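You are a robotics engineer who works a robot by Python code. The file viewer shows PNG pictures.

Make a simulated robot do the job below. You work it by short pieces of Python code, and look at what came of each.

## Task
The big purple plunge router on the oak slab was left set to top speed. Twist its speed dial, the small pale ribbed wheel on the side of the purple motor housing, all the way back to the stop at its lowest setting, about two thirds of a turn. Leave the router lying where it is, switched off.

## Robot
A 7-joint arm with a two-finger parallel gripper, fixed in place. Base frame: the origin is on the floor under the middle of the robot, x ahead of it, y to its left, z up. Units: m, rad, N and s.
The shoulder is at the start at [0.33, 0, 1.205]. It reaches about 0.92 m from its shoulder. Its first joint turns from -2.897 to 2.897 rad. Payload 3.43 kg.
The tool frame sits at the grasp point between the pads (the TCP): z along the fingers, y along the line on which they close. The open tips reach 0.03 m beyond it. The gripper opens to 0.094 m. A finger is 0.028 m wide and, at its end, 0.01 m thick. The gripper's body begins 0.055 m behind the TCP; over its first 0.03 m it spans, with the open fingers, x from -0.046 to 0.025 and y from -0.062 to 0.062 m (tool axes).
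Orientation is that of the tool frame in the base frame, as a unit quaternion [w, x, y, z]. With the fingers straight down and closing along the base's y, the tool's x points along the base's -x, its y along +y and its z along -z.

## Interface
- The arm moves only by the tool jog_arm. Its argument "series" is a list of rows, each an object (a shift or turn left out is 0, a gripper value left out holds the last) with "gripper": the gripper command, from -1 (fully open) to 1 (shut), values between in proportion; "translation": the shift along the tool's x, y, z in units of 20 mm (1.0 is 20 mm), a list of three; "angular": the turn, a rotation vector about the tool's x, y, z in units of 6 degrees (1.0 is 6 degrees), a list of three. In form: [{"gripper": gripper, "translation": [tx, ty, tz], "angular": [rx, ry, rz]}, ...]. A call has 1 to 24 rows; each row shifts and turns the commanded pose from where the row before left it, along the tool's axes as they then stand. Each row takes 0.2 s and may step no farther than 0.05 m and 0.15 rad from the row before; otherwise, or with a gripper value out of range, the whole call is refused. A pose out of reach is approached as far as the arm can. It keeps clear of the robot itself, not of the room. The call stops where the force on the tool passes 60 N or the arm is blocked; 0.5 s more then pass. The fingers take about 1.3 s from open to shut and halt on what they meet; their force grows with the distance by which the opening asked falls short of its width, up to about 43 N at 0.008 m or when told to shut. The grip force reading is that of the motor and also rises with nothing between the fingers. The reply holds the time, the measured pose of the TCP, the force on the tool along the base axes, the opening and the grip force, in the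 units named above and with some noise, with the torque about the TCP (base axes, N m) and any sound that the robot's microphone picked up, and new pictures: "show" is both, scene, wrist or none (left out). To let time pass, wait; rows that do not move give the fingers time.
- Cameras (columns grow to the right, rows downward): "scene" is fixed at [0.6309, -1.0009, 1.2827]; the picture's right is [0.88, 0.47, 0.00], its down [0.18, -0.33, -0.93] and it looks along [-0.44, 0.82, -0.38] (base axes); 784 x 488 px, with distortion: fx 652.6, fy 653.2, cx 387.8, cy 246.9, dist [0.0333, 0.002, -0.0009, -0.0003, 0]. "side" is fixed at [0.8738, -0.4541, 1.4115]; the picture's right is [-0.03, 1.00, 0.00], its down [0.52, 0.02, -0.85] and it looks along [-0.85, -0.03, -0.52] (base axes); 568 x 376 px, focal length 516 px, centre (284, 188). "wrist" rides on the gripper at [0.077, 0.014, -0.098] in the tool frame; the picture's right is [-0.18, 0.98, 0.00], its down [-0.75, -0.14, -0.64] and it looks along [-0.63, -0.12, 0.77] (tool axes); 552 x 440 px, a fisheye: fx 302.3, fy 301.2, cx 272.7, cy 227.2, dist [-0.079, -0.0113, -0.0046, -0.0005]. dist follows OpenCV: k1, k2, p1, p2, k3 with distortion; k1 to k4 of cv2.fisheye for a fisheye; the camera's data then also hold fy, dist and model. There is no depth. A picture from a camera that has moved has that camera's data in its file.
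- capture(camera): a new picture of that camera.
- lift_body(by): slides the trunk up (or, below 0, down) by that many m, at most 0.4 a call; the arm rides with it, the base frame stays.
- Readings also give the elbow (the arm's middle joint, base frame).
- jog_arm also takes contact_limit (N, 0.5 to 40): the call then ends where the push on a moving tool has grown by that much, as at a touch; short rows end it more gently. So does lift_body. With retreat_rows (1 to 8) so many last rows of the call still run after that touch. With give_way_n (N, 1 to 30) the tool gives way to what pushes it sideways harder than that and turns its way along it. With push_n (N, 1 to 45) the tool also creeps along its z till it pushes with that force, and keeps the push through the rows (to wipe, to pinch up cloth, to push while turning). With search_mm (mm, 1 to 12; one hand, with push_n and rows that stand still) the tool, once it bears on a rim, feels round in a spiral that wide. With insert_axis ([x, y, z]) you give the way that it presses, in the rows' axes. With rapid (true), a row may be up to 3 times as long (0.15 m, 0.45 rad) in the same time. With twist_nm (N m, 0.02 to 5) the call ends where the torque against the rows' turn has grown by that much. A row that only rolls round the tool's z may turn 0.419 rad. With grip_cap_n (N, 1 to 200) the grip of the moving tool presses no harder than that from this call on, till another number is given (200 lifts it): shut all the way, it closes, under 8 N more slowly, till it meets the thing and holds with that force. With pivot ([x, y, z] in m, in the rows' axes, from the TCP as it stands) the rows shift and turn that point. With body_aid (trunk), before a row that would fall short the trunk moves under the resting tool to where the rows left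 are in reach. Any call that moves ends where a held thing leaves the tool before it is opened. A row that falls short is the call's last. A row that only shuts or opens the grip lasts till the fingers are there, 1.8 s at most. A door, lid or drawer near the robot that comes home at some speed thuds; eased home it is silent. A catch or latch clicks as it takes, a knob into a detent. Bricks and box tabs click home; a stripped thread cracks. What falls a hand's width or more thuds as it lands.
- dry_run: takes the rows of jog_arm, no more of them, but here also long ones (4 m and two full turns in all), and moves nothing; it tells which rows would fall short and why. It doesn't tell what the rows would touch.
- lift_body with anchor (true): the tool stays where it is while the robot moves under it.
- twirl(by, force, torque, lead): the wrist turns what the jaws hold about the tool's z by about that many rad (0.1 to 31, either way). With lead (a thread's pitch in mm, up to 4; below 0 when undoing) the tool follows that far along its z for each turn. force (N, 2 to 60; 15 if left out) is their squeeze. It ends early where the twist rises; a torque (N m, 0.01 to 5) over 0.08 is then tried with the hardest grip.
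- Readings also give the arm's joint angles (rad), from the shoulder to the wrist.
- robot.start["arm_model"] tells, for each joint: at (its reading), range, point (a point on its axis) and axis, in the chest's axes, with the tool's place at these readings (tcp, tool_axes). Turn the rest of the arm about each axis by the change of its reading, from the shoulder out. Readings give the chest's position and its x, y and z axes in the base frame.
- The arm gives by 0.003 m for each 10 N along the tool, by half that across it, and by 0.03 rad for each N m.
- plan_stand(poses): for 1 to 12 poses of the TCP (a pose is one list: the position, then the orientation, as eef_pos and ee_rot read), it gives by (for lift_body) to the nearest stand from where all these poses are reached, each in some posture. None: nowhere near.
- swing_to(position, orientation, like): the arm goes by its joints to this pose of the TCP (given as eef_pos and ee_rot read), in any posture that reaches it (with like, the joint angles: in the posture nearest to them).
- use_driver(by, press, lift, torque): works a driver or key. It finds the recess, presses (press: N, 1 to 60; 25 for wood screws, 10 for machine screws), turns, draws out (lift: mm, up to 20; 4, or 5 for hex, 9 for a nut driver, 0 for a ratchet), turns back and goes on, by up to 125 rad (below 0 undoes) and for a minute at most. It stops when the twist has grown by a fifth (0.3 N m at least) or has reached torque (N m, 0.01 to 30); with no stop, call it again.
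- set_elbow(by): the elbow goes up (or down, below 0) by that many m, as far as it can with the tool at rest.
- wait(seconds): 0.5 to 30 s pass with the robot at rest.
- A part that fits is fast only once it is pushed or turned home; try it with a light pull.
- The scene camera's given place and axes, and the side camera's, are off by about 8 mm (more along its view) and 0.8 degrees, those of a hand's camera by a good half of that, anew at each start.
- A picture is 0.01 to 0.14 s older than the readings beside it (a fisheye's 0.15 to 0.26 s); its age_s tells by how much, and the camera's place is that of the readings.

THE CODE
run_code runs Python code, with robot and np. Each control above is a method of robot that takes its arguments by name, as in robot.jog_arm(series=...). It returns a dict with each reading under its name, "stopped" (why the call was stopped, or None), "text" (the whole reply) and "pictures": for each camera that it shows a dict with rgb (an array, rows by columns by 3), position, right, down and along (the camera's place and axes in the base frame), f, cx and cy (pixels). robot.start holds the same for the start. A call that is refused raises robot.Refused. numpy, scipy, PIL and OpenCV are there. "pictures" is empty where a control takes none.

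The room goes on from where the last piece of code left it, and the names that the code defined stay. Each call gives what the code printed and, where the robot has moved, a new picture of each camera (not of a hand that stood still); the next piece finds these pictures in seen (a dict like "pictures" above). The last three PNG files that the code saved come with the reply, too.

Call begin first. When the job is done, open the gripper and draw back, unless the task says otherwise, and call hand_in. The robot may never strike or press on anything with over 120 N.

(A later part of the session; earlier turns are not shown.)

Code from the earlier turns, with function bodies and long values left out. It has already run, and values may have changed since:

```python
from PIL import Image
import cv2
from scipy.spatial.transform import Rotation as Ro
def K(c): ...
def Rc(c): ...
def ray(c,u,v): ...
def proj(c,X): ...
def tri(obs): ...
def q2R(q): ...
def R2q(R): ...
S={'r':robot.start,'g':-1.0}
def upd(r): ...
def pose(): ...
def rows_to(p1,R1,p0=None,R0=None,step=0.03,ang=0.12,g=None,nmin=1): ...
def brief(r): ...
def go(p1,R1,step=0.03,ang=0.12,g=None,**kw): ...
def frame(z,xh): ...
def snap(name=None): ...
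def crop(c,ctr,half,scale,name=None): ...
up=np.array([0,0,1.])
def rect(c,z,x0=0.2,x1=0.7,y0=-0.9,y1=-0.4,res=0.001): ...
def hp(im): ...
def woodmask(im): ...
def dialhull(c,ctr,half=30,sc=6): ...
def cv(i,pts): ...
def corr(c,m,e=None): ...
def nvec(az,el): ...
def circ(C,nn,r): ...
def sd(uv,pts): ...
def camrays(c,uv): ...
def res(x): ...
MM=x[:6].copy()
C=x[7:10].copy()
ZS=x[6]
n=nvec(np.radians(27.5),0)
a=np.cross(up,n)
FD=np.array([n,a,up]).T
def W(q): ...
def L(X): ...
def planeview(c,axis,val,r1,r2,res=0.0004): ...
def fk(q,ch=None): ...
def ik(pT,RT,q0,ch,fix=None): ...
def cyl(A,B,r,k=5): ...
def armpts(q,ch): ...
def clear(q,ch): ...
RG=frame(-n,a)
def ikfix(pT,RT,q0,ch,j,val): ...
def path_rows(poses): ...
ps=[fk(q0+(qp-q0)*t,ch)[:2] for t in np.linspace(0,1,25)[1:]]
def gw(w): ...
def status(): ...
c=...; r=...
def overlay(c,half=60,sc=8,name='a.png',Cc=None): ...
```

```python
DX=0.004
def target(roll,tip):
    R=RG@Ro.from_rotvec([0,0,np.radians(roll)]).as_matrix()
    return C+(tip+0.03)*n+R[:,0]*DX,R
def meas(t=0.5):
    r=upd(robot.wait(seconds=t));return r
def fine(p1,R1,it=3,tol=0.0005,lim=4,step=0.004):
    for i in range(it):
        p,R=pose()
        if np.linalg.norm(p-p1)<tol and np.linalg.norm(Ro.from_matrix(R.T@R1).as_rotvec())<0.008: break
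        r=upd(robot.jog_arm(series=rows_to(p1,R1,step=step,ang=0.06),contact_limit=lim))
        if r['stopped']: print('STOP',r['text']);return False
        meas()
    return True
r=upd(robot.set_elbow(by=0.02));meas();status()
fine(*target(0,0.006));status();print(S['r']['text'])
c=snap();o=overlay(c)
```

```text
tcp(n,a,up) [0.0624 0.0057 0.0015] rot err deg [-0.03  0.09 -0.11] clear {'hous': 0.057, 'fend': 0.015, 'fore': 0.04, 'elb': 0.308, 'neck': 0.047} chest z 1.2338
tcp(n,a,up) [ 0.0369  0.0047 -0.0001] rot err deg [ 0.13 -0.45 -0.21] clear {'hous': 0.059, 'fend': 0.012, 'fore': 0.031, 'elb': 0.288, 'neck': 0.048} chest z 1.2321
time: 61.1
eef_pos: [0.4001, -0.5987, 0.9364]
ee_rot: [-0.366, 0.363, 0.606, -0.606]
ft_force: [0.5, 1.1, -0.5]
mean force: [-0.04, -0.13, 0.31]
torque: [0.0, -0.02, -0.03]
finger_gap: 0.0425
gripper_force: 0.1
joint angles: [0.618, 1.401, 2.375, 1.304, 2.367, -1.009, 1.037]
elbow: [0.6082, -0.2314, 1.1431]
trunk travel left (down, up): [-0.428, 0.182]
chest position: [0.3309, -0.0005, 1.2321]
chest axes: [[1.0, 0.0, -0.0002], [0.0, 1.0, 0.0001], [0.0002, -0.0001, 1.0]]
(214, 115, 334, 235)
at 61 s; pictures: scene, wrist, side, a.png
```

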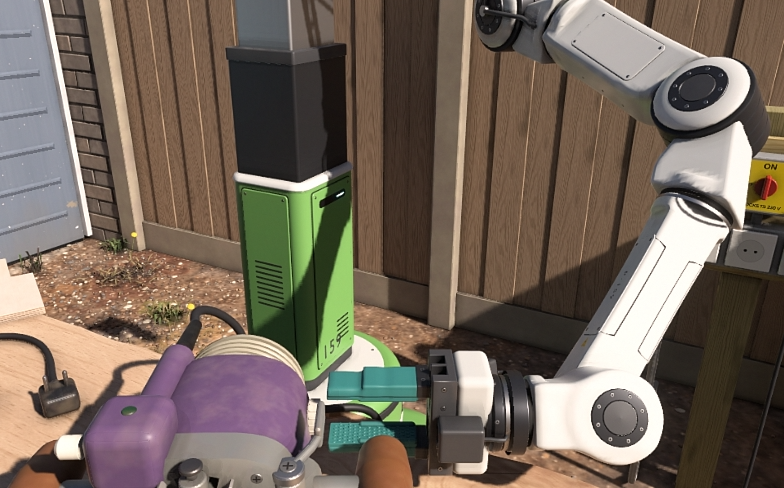

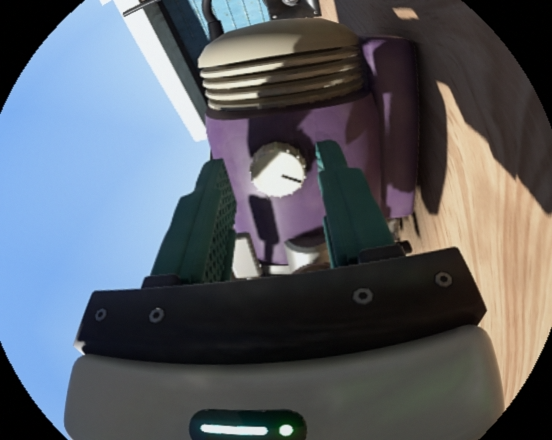

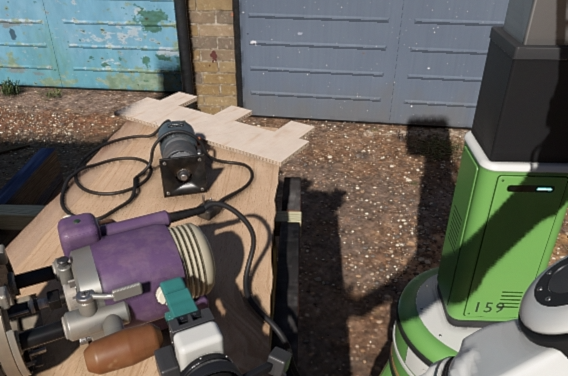

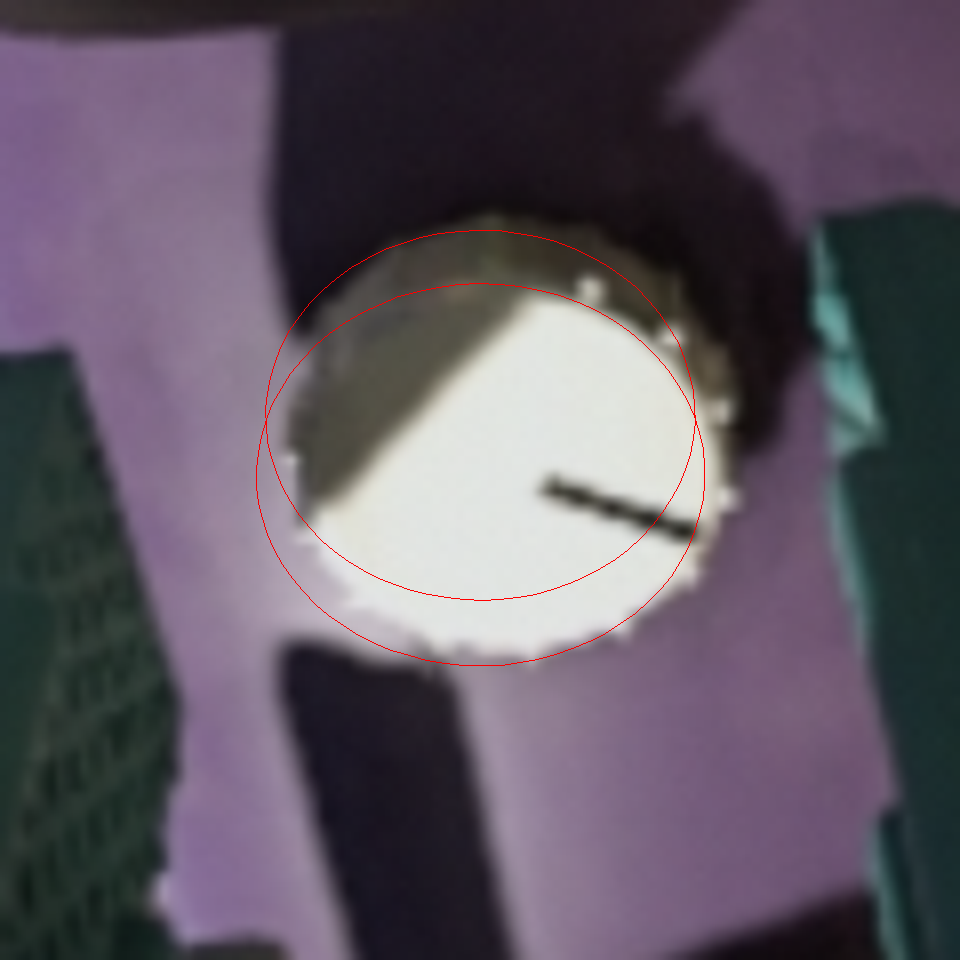

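```python
# mount in the tool frame, averaged from readings
tms=[];Rms=[]
for i in range(8):
    r=upd(robot.jog_arm(series=[{}],show='wrist'));p,R=pose();c=r['pictures']['wrist']
    tms.append(R.T@(c['position']-p));Rms.append(R.T@Rc(c))
    print(L(p),np.degrees(Ro.from_matrix(RG.T@R).as_rotvec()).round(2),tms[-1])
tm=np.mean(tms,0);Rm=Ro.from_matrix(np.array(Rms)).mean().as_matrix();print(tm,Rm)
CT=dict(c);CT.update(position=tm,right=Rm[:,0],down=Rm[:,1],along=Rm[:,2]);CT=corr(CT,MM)
def toolview(rgb,z,half=0.03,res=0.0001):
    u=np.arange(-half,half,res);U,Vv=np.meshgrid(u,u)
    Q=np.stack([-Vv,U,np.full_like(U,z)],-1)   # columns: tool y, rows: -tool x
    uv=proj(CT,Q.reshape(-1,3)).reshape(U.shape+(2,)).astype(np.float32)
    im=cv2.remap(rgb,uv[...,0],uv[...,1],cv2.INTER_CUBIC);return im
def grid(im,half=0.03,res=0.0001):
    im=(255*(im/255.)**0.7).astype(np.uint8)
    for g in np.arange(-half,half,0.01):
        X=int(round((g+half)/res));col=(255,0,0) if abs(g)<1e-6 else (0,200,255)
        cv2.line(im,(X,0),(X,im.shape[0]),col,1);cv2.line(im,(0,X),(im.shape[1],X),col,1)
    return im
Image.fromarray(np.hstack([grid(toolview(c['rgb'],0.03)),grid(toolview(c['rgb'],0.0368))])).save('a.png')
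```

```text
[ 0.037   0.0047 -0.0001] [ 0.13 -0.45 -0.21] [ 0.0782  0.0147 -0.0979]
[ 0.037   0.0047 -0.0001] [ 0.13 -0.45 -0.21] [ 0.0781  0.0147 -0.098 ]
[ 0.037   0.0047 -0.0001] [ 0.13 -0.45 -0.21] [ 0.0782  0.0147 -0.0979]
[ 0.037   0.0047 -0.0001] [ 0.13 -0.45 -0.21] [ 0.0781  0.0147 -0.098 ]
[ 0.037   0.0047 -0.0001] [ 0.13 -0.45 -0.21] [ 0.0782  0.0147 -0.0979]
[ 0.037   0.0047 -0.0001] [ 0.13 -0.45 -0.21] [ 0.0782  0.0147 -0.0979]
[ 0.037   0.0047 -0.0001] [ 0.13 -0.45 -0.21] [ 0.0782  0.0147 -0.0979]
[ 0.0369  0.0047 -0.0001] [ 0.13 -0.45 -0.21] [ 0.0781  0.0147 -0.098 ]
[ 0.0782  0.0147 -0.098 ] [[-0.1845 -0.7539 -0.6306]
 [ 0.9828 -0.1427 -0.1169]
 [-0.0018 -0.6413  0.7673]]
at 64 s; pictures: scene, wrist, side, a.png
```

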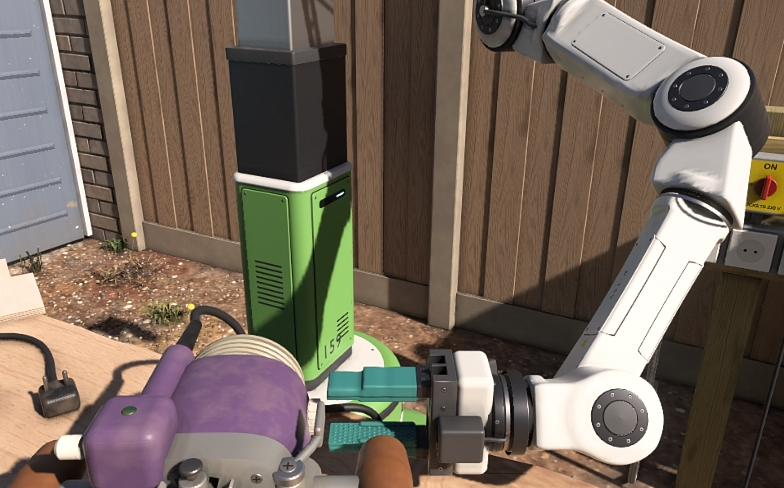

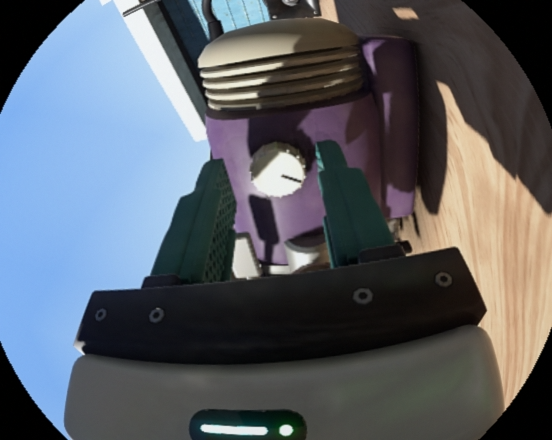

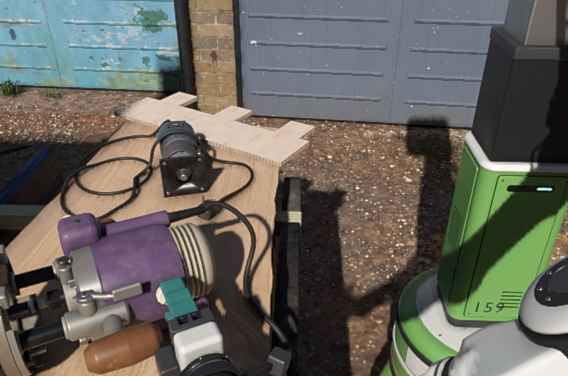

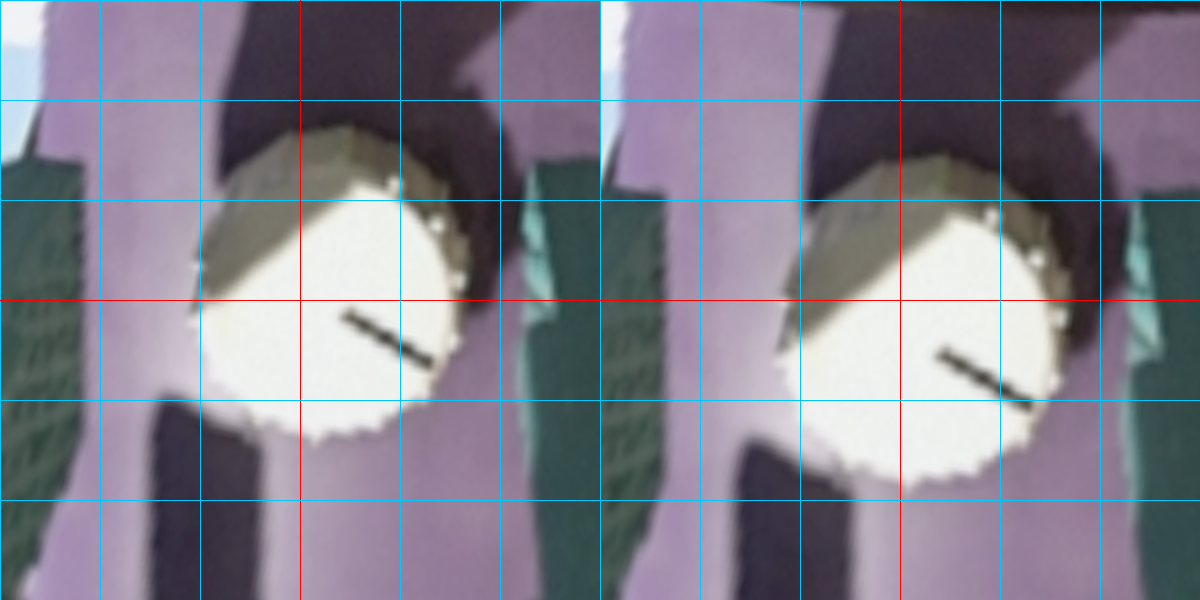

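```python
C=C-0.0018*up
def look(name='a.png'):
    c=robot.capture(camera='wrist')['pictures']['wrist'];p,R=pose()
    z=(C-p)@R[:,2]
    im=grid(toolview(c['rgb'],z))
    if name: Image.fromarray(im).save(name)
    return im
def st():
    r=S['r'];status();print('  F',np.array(r.get('mean force',r['ft_force']))@FD,'T',np.array(r['torque'])@FD,'gap',r['finger_gap'],'gf',r['gripper_force'])
ok=fine(*target(25,0.006));st();i1=look(None)
if ok:
    ok=fine(*target(25,-0.0065),step=0.001,lim=2.5,it=2);st()
i2=look(None)
Image.fromarray(np.hstack([i1,i2])).save('a.png')
```

```text
tcp(n,a,up) [ 0.0354  0.0022 -0.0015] rot err deg [ 0.35 -0.   25.24] clear {'hous': 0.057, 'fend': 0.003, 'fore': 0.021, 'elb': 0.276, 'neck': 0.044} chest z 1.2321
  F [ 0.1972  1.3967 -0.76  ] T [0.0497 0.0305 0.02  ] gap 0.0426 gf 0.3
STOP time: 70.0
eef_pos: [0.3963, -0.6034, 0.9324]
ee_rot: [0.227, -0.489, -0.508, 0.672]
ft_force: [-0.4, -0.2, -0.2]
torque: [0.01, 0.06, -0.01]
finger_gap: 0.0424
gripper_force: 0.1
joint angles: [0.606, 1.337, 2.299, 1.244, 2.485, -0.997, 1.408]
elbow: [0.6049, -0.2252, 1.1217]
joints allow a turn about the tool's z of: [1.745, -4.538]
trunk travel left (down, up): [-0.427, 0.183]
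chest position: [0.3309, -0.0006, 1.2321]
chest axes: [[1.0, -0.0001, -0.0002], [0.0001, 1.0, 0.0001], [0.0002, -0.0001, 1.0]]
stopped in row 6: the force on the tool changed by as much as was asked; the commanded pose now lies on the row's line, as far along as the tool got
tcp(n,a,up) [ 0.0314  0.0023 -0.0023] rot err deg [ 0.35 -0.   25.24] clear {'hous': 0.056, 'fend': 0.002, 'fore': 0.02, 'elb': 0.274, 'neck': 0.043} chest z 1.2321
  F [-0.4472  0.0073 -0.2   ] T [ 0.0366  0.0486 -0.01  ] gap 0.0424 gf 0.1
at 70 s; pictures: scene, wrist, side, a.png
```

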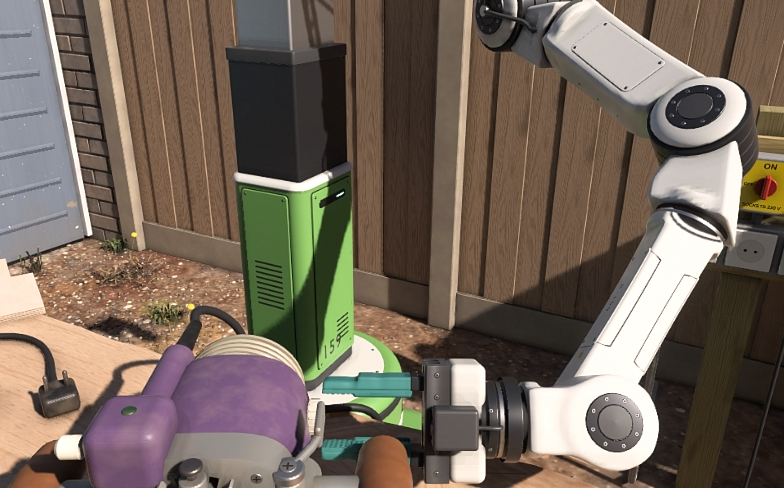

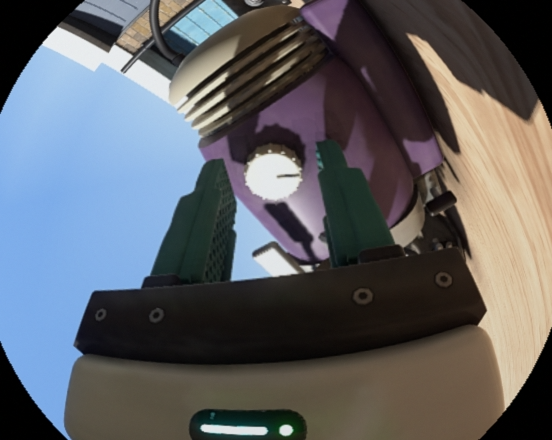

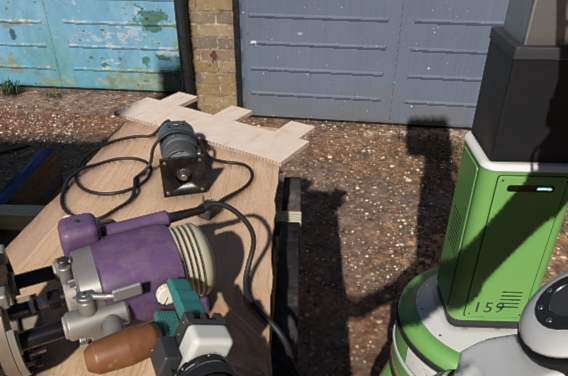

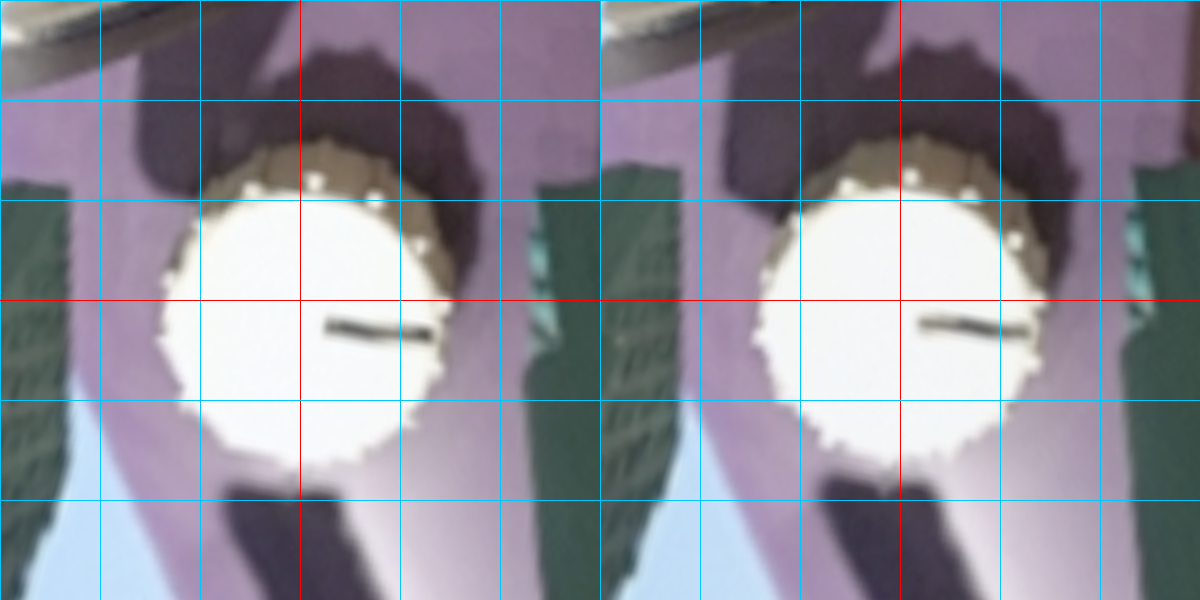

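```python
r=meas(2.0);print(r['text']);print([k for k in r])
q=np.array(r['joint angles']);chh=np.array(r['chest position'])
X=armpts(q,chh)['fend'];print('lowest fend',X[np.argsort(X[:,2])[:4]])
def clear(q,ch,ye=-0.475):
    o={}
    for k,X in armpts(q,ch).items():
        dz=X[:,2]-ZS;dy=np.maximum(X[:,1]-ye,0)
        o[k]=round(float(np.where(dy>0,np.hypot(np.maximum(dz,0),dy),dz).min()),3)
    return o
print(clear(q,chh))
c=robot.capture(camera='side')['pictures']['side'];crop(c,(175,320),55,9,'a.png')
c=robot.capture(camera='scene')['pictures']['scene'];Image.fromarray(c['rgb']).crop((290,340,510,488)).resize((1320,888),Image.BICUBIC).save('b.png')
```

```text
time: 72.0
eef_pos: [0.3965, -0.6033, 0.9323]
ee_rot: [0.226, -0.49, -0.507, 0.672]
ft_force: [0.0, 0.2, -0.4]
mean force: [-0.46, 0.1, -0.09]
torque: [0.0, 0.0, 0.0]
finger_gap: 0.0424
gripper_force: 0.1
joint angles: [0.606, 1.337, 2.299, 1.244, 2.485, -0.997, 1.408]
elbow: [0.6049, -0.2252, 1.1217]
trunk travel left (down, up): [-0.427, 0.183]
chest position: [0.3309, -0.0005, 1.2321]
chest axes: [[1.0, 0.0, -0.0002], [0.0, 1.0, 0.0001], [0.0002, -0.0001, 1.0]]
['stopped', 'text', 'time', 'eef_pos', 'ee_rot', 'ft_force', 'mean force', 'torque', 'finger_gap', 'gripper_force', 'joint angles', 'elbow', 'trunk travel left (down, up)', 'chest position', 'chest axes', 'pictures']
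lowest fend [[ 0.5505 -0.4542  0.8414]
 [ 0.5593 -0.4487  0.8425]
 [ 0.541  -0.4584  0.8425]
 [ 0.5668 -0.4422  0.8458]]
{'hous': 0.056, 'fend': 0.016, 'fore': 0.039, 'elb': 0.315, 'neck': 0.043}
at 72 s; pictures: scene, wrist, side, a.png, b.png
```

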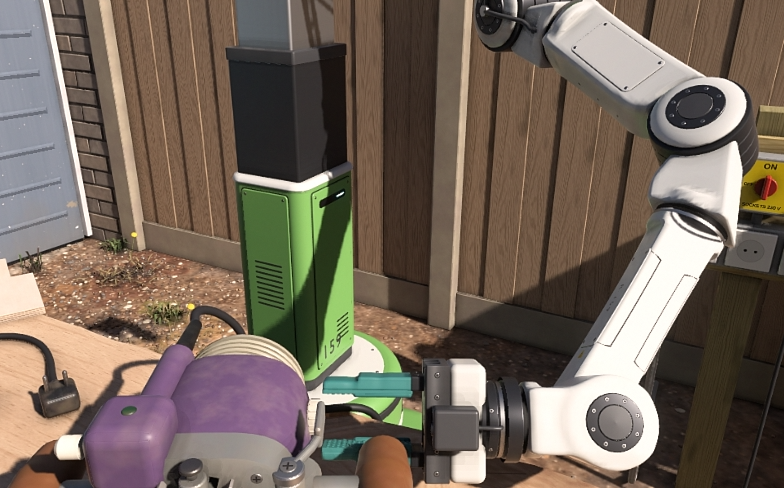

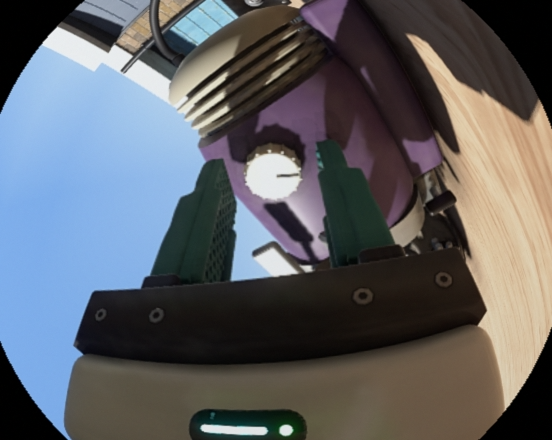

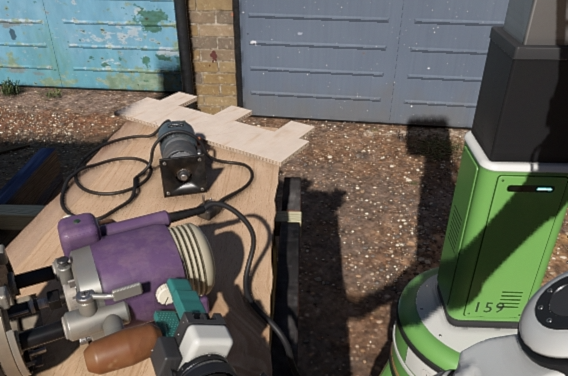

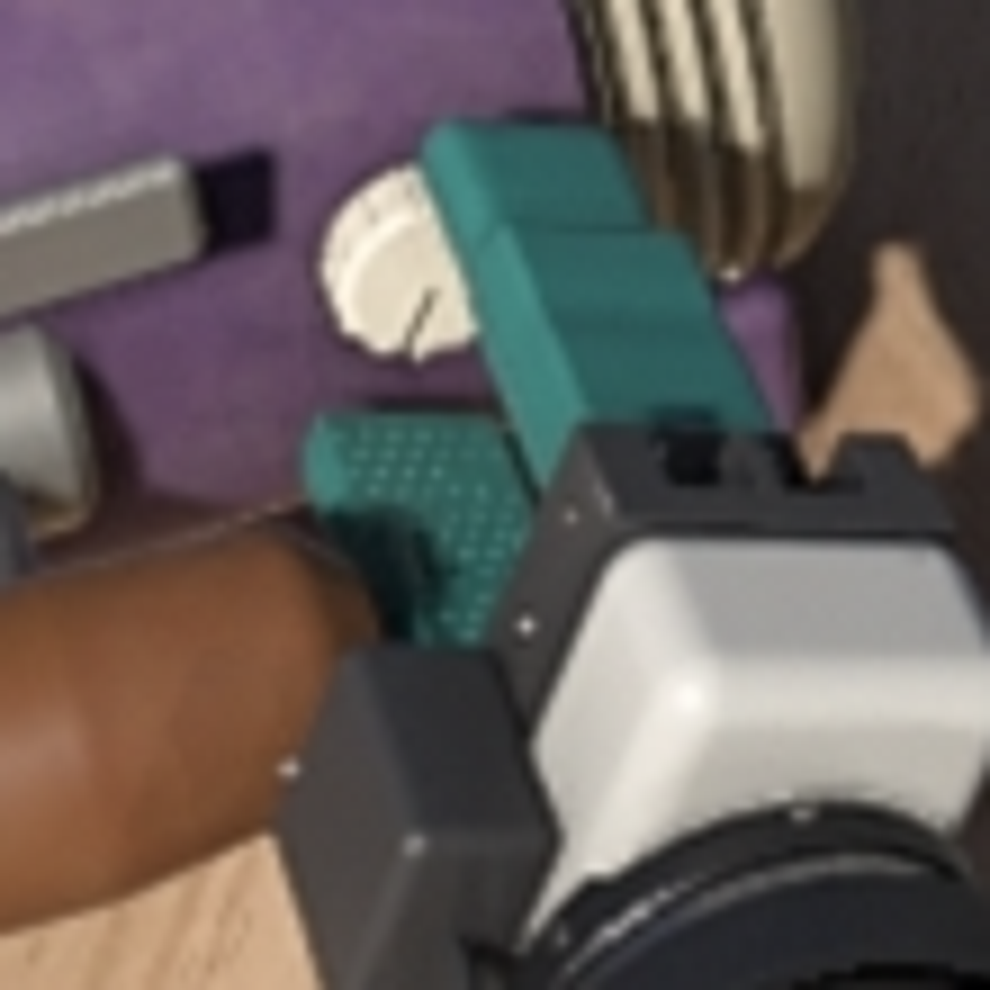

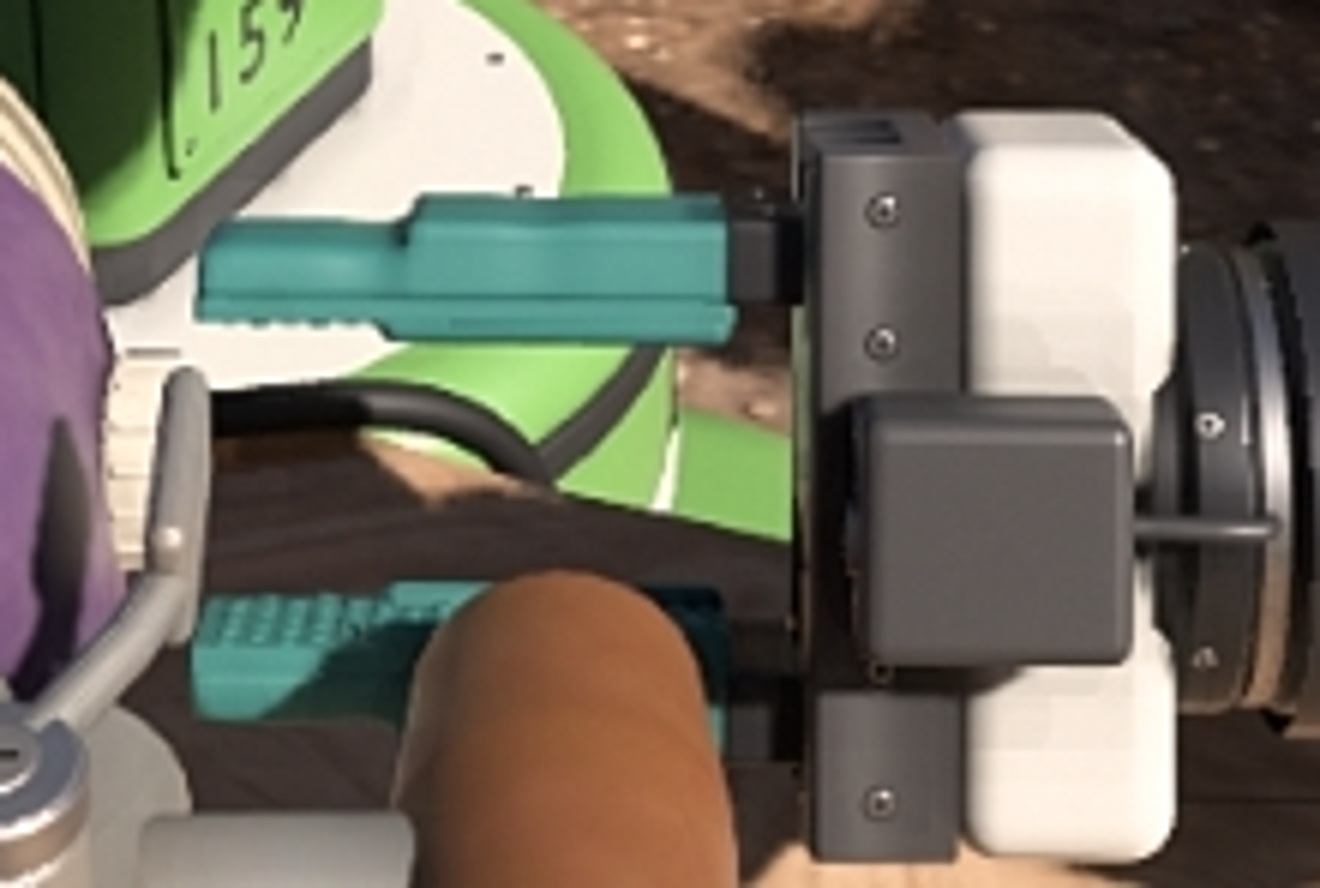

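```python
DX=0.006
ok=fine(*target(20,0.004),it=2);st()
r=upd(robot.set_elbow(by=0.03));meas();st()
ok=fine(*target(20,0.003),it=2);st();i1=look(None)
if ok:
    ok=fine(*target(20,-0.0065),step=0.002,lim=4,it=1);meas(1);st()
i2=look(None)
Image.fromarray(np.hstack([i1,i2])).save('a.png')
c=robot.capture(camera='scene')['pictures']['scene'];Image.fromarray(c['rgb']).crop((290,340,510,488)).resize((1320,888),Image.BICUBIC).save('b.png')
```

```text
tcp(n,a,up) [ 0.0353  0.005  -0.0015] rot err deg [ 0.03  0.2  19.73] clear {'hous': 0.058, 'fend': 0.021, 'fore': 0.044, 'elb': 0.32, 'neck': 0.046} chest z 1.2321
  F [-0.1105 -0.1905  0.    ] T [0.0046 0.0089 0.01  ] gap 0.0424 gf 0.2
tcp(n,a,up) [ 0.034   0.0056 -0.0012] rot err deg [ 0.03  0.2  19.73] clear {'hous': 0.055, 'fend': 0.026, 'fore': 0.052, 'elb': 0.328, 'neck': 0.045} chest z 1.2333
  F [-0.0307 -0.5139 -0.45  ] T [-0.0085  0.027   0.    ] gap 0.0424 gf 0.1
tcp(n,a,up) [ 0.0316  0.0058 -0.0012] rot err deg [-0.02 -0.12 20.28] clear {'hous': 0.056, 'fend': 0.024, 'fore': 0.048, 'elb': 0.323, 'neck': 0.045} chest z 1.232
  F [-0.1922  0.2804 -0.13  ] T [-0.0177  0.0092 -0.01  ] gap 0.0424 gf 0.0
tcp(n,a,up) [ 0.0235  0.0063 -0.0019] rot err deg [-0.13  0.02 19.83] clear {'hous': 0.055, 'fend': 0.023, 'fore': 0.046, 'elb': 0.32, 'neck': 0.044} chest z 1.232
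  F [0.1659 0.297  0.05  ] T [-0.0092 -0.0177 -0.01  ] gap 0.0424 gf 0.1
at 81 s; pictures: scene, wrist, side, a.png, b.png
```

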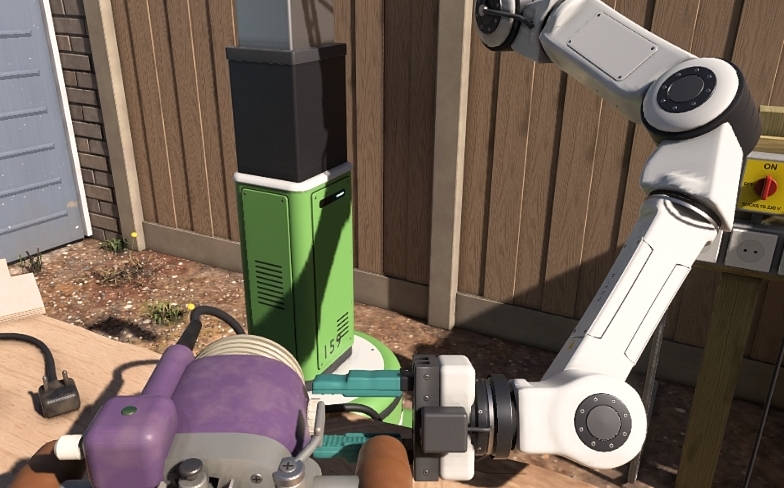

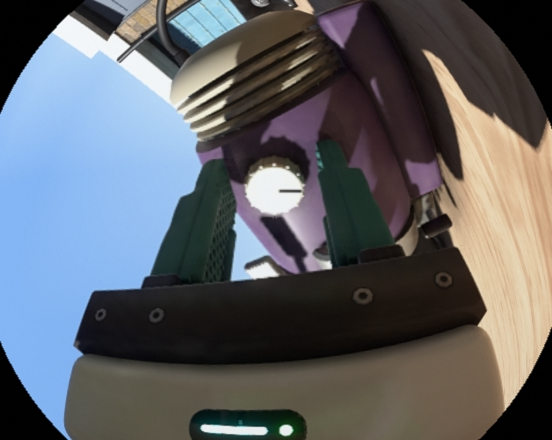

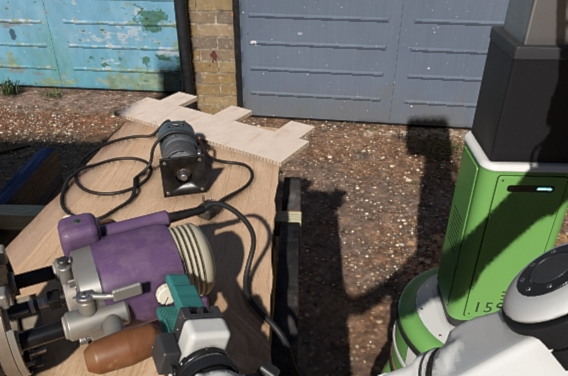

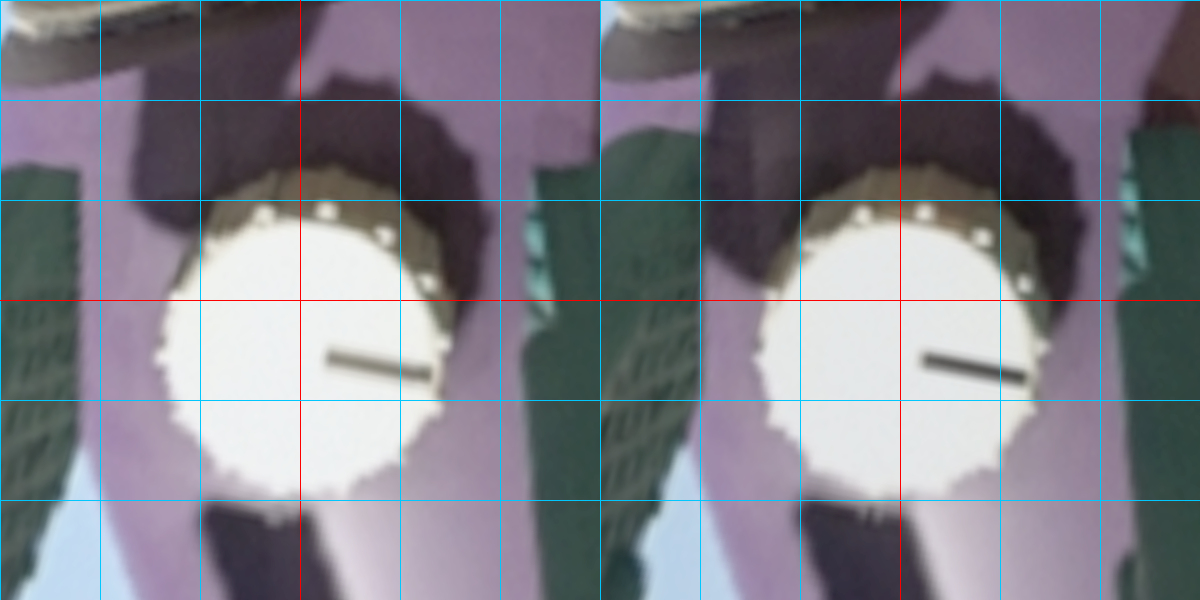

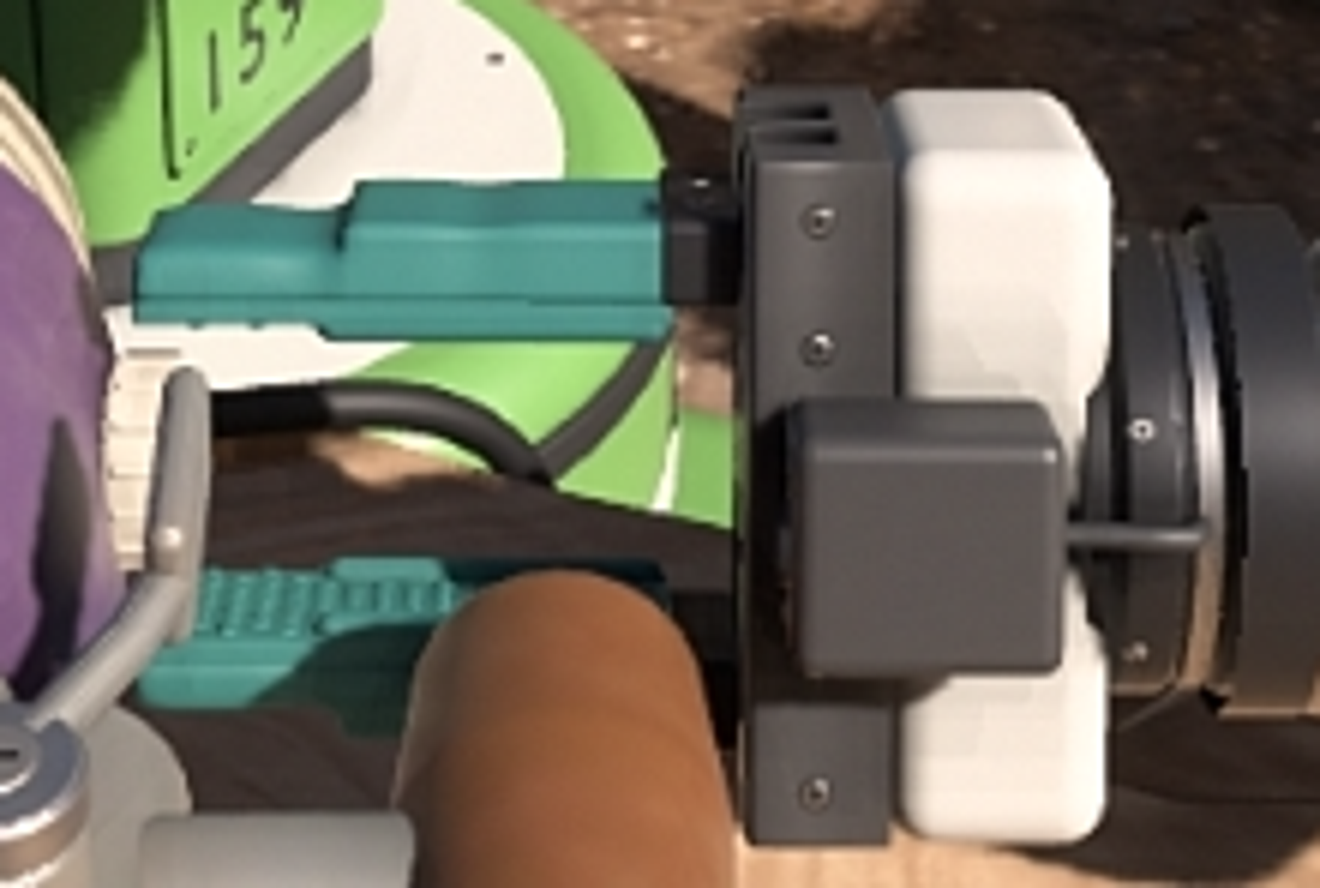

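```python
r=upd(robot.jog_arm(series=[{'gripper':1.0}],grip_cap_n=14));print(r['text'])
r=meas(1.0);st();i=look()
```

```text
time: 82.7
eef_pos: [0.3875, -0.6039, 0.9333]
ee_rot: [0.26, -0.466, -0.532, 0.657]
ft_force: [0.2, 0.3, 1.6]
mean force: [-0.15, 0.27, 0.48]
torque: [0.0, 0.0, -0.02]
finger_gap: 0.0274
gripper_force: 11.8
joint angles: [0.656, 1.401, 2.389, 1.285, 2.34, -1.019, 1.395]
elbow: [0.5994, -0.2406, 1.1419]
joints allow a turn about the tool's z of: [1.92, -4.363]
trunk travel left (down, up): [-0.427, 0.183]
chest position: [0.3315, -0.001, 1.232]
chest axes: [[1.0, 0.0, -0.0001], [0.0, 1.0, 0.0], [0.0001, 0.0, 1.0]]
tcp(n,a,up) [ 0.0233  0.0059 -0.0014] rot err deg [-0.    0.31 19.63] clear {'hous': 0.056, 'fend': 0.023, 'fore': 0.045, 'elb': 0.319, 'neck': 0.045} chest z 1.232
  F [-0.2655  0.7244  2.14  ] T [-0.0405 -0.0128  0.01  ] gap 0.0274 gf 12.2
at 84 s; pictures: scene, wrist, side, a.png
```

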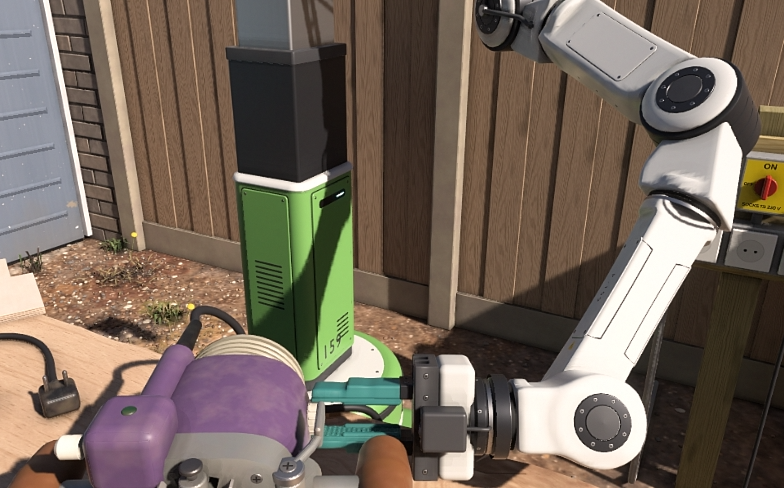

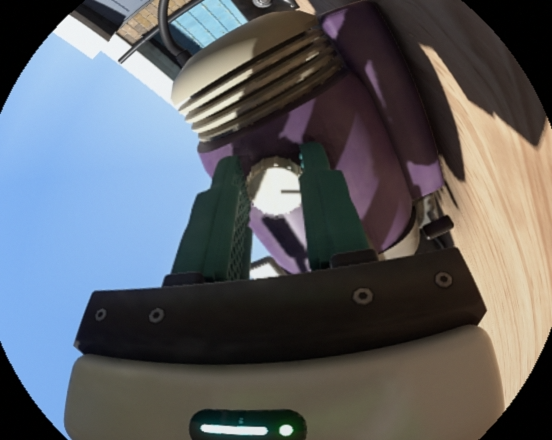

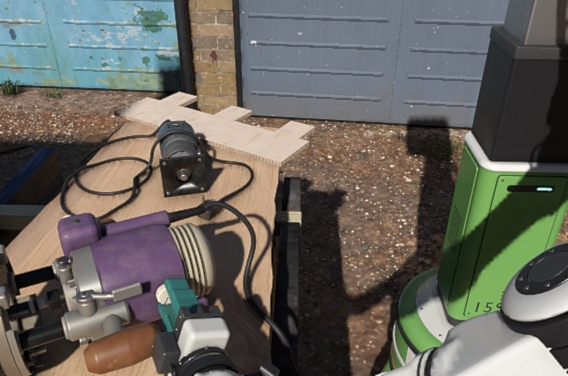

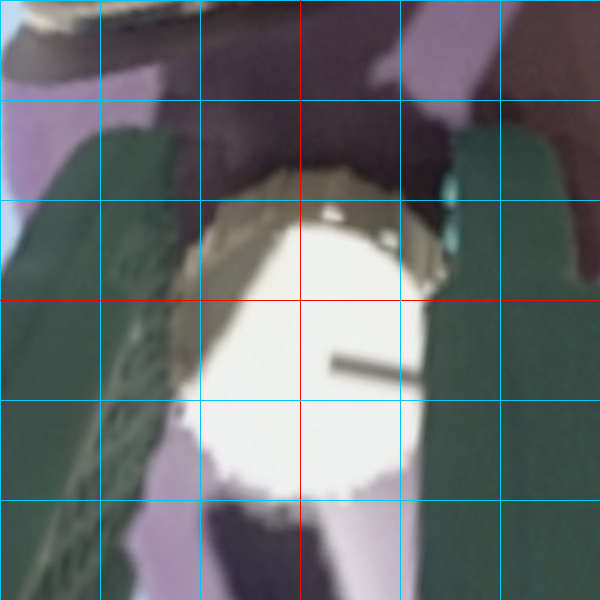

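```python
def turn(deg,per=2.5,tw=0.15,**kw):
    k=int(np.ceil(abs(deg)/per));rows=[{'angular':[0,0,deg/k/6]} for _ in range(k)]
    r=upd(robot.jog_arm(series=rows,pivot=[-0.0057,0,0],twist_nm=tw,**kw))
    extra=[l for l in r['text'].split('\n') if not any(l.startswith(s) for s in ('time','eef','ee_','ft_','torque','finger','gripper_f','joint','elbow','trunk','chest','mean'))]
    if extra: print(extra)
    return r
def tq(k=6):
    T=[];F=[]
    for i in range(k):
        r=upd(robot.jog_arm(series=[{}]));p,R=pose();f=np.array(r['ft_force']);T.append((np.array(r['torque'])+np.cross(p-C,f))@n);F.append(f@FD)
    print('  dial torque %.3f'%np.mean(T),'F',np.mean(F,0))
tq()
r=turn(-15);st();tq();i=look()
```

```text
dial torque 0.002 F [-0.29    0.9589  2.    ]
['stopped in row 3: the torque grew by the amount asked; the commanded pose is now the measured one']
tcp(n,a,up) [ 0.0233  0.0063 -0.0014] rot err deg [ 0.09  0.37 18.52] clear {'hous': 0.054, 'fend': 0.022, 'fore': 0.045, 'elb': 0.319, 'neck': 0.043} chest z 1.232
  F [0.6501 1.4654 2.    ] T [-0.0327 -0.0844 -0.01  ] gap 0.0277 gf 12.1
  dial torque 0.001 F [-0.0486  1.1339  1.3833]
at 88 s; pictures: scene, wrist, side, a.png
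```

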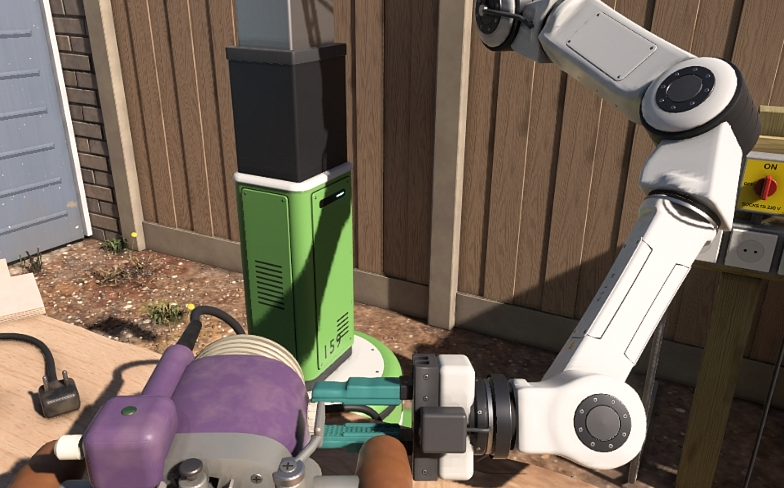

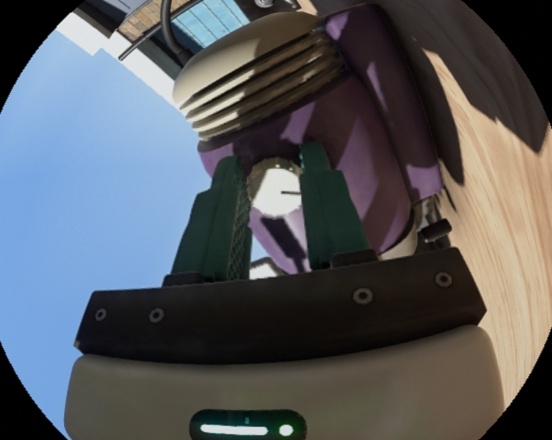

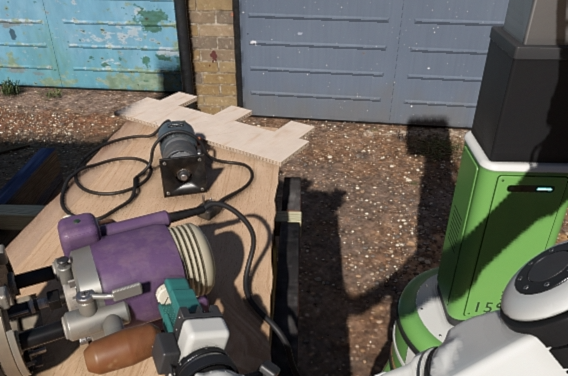

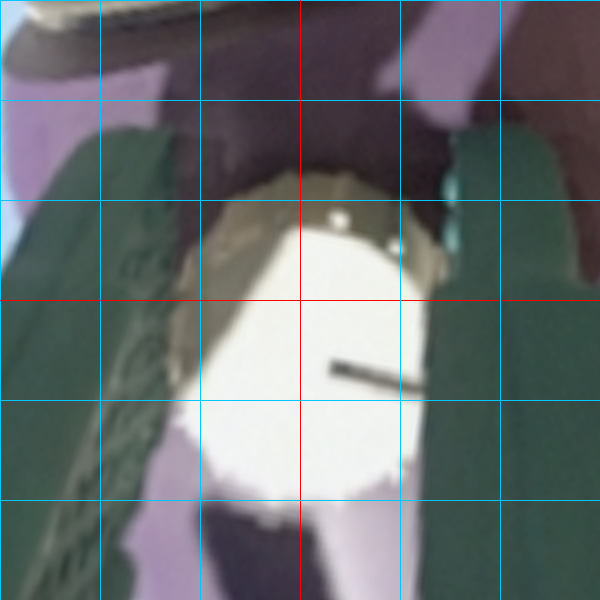

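```python
i0=look(None)
r=turn(7.5);st();tq();i=look(None)
Image.fromarray(np.hstack([i0,i])).save('a.png')
```

```text
tcp(n,a,up) [ 0.0239  0.0074 -0.0016] rot err deg [-0.2   0.26 25.69] clear {'hous': 0.056, 'fend': 0.022, 'fore': 0.044, 'elb': 0.318, 'neck': 0.044} chest z 1.232
  F [ 1.802  -1.9527  0.4   ] T [-0.0081  0.0493  0.04  ] gap 0.0277 gf 12.5
  dial torque -0.002 F [-0.2307 -2.7171  0.5333]
at 91 s; pictures: scene, wrist, side, a.png
```

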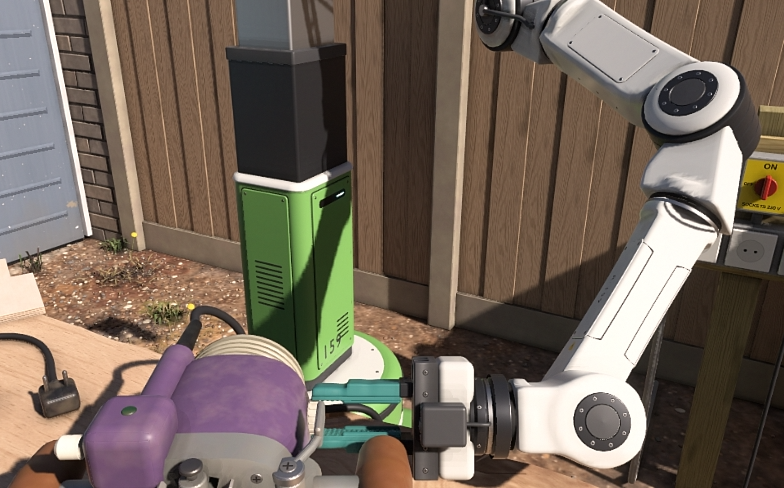

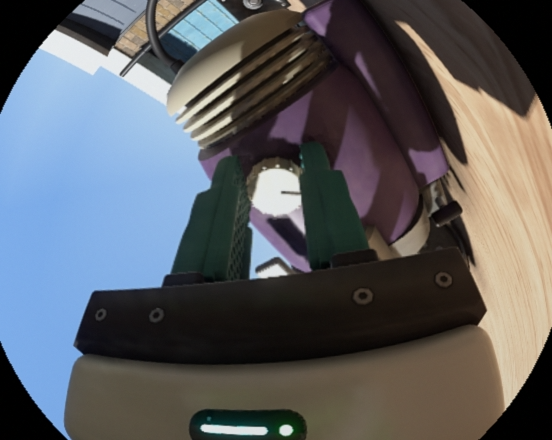

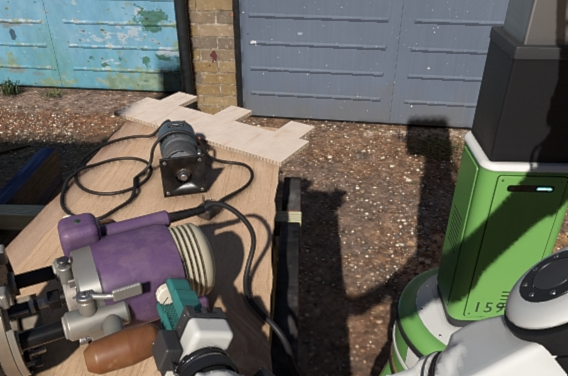

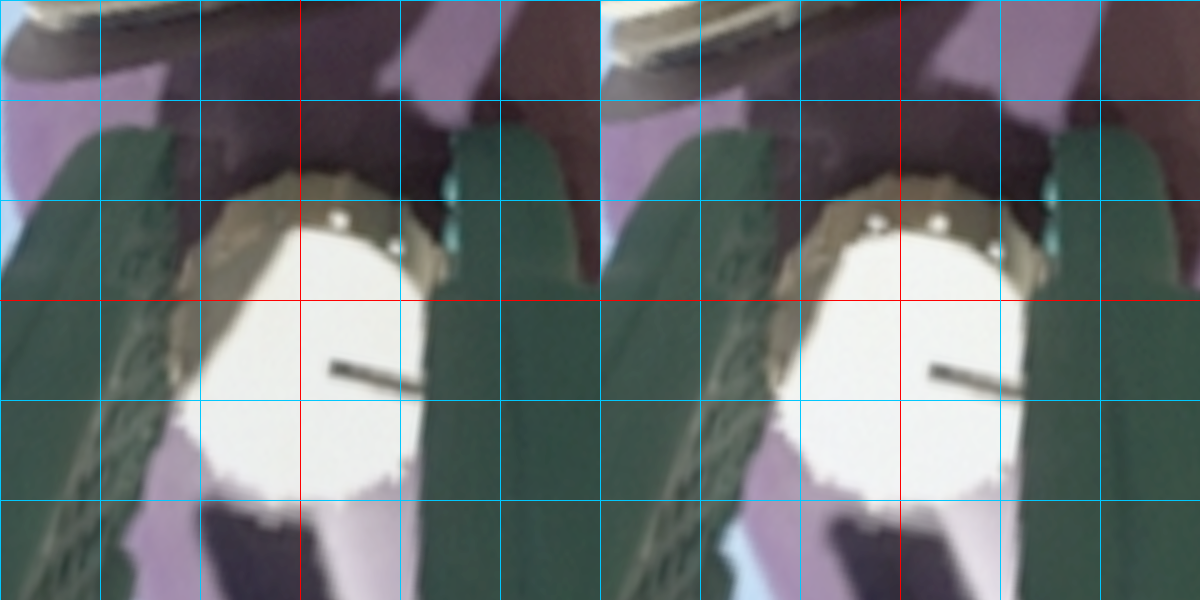

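```python
def roll():
    p,R=pose();return np.degrees(Ro.from_matrix(RG.T@R).as_rotvec()[2])
def opn(w=0.038):
    r=upd(robot.jog_arm(series=[{'gripper':gw(w)}]));meas()
    assert S['r']['finger_gap']>w-0.003,S['r']['finger_gap']
def back(to=-25,tip=-0.007):
    d=to-roll();k=int(np.ceil(abs(d)/6))
    r=upd(robot.jog_arm(series=[{'angular':[0,0,d/k/6]} for _ in range(k)],pivot=[-0.006,0,0],contact_limit=5))
    if r['stopped']: print('STOP',r['text']);return False
    meas();return fine(*target(to,tip),it=2,tol=0.0008,step=0.002)
def grip():
    r=upd(robot.jog_arm(series=[{'gripper':1.0}],grip_cap_n=14));meas()
opn();st();i1=look(None)
ok=back();st();i2=look(None)
Image.fromarray(np.hstack([i1,i2])).save('a.png')
```

```text
tcp(n,a,up) [ 0.0238  0.0074 -0.0027] rot err deg [-0.06  0.26 25.77] clear {'hous': 0.055, 'fend': 0.022, 'fore': 0.044, 'elb': 0.318, 'neck': 0.044} chest z 1.232
  F [0.0001 0.2818 0.04  ] T [ 0.0358  0.0039 -0.02  ] gap 0.0375 gf 0.1
tcp(n,a,up) [0.0235 0.0058 0.0009] rot err deg [  0.35  -0.48 -25.29] clear {'hous': 0.057, 'fend': 0.025, 'fore': 0.047, 'elb': 0.321, 'neck': 0.046} chest z 1.2318
  F [-0.301  -0.0801  0.39  ] T [-0.027  -0.0085 -0.01  ] gap 0.0375 gf 0.0
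at 97 s; pictures: scene, wrist, side, a.png
```

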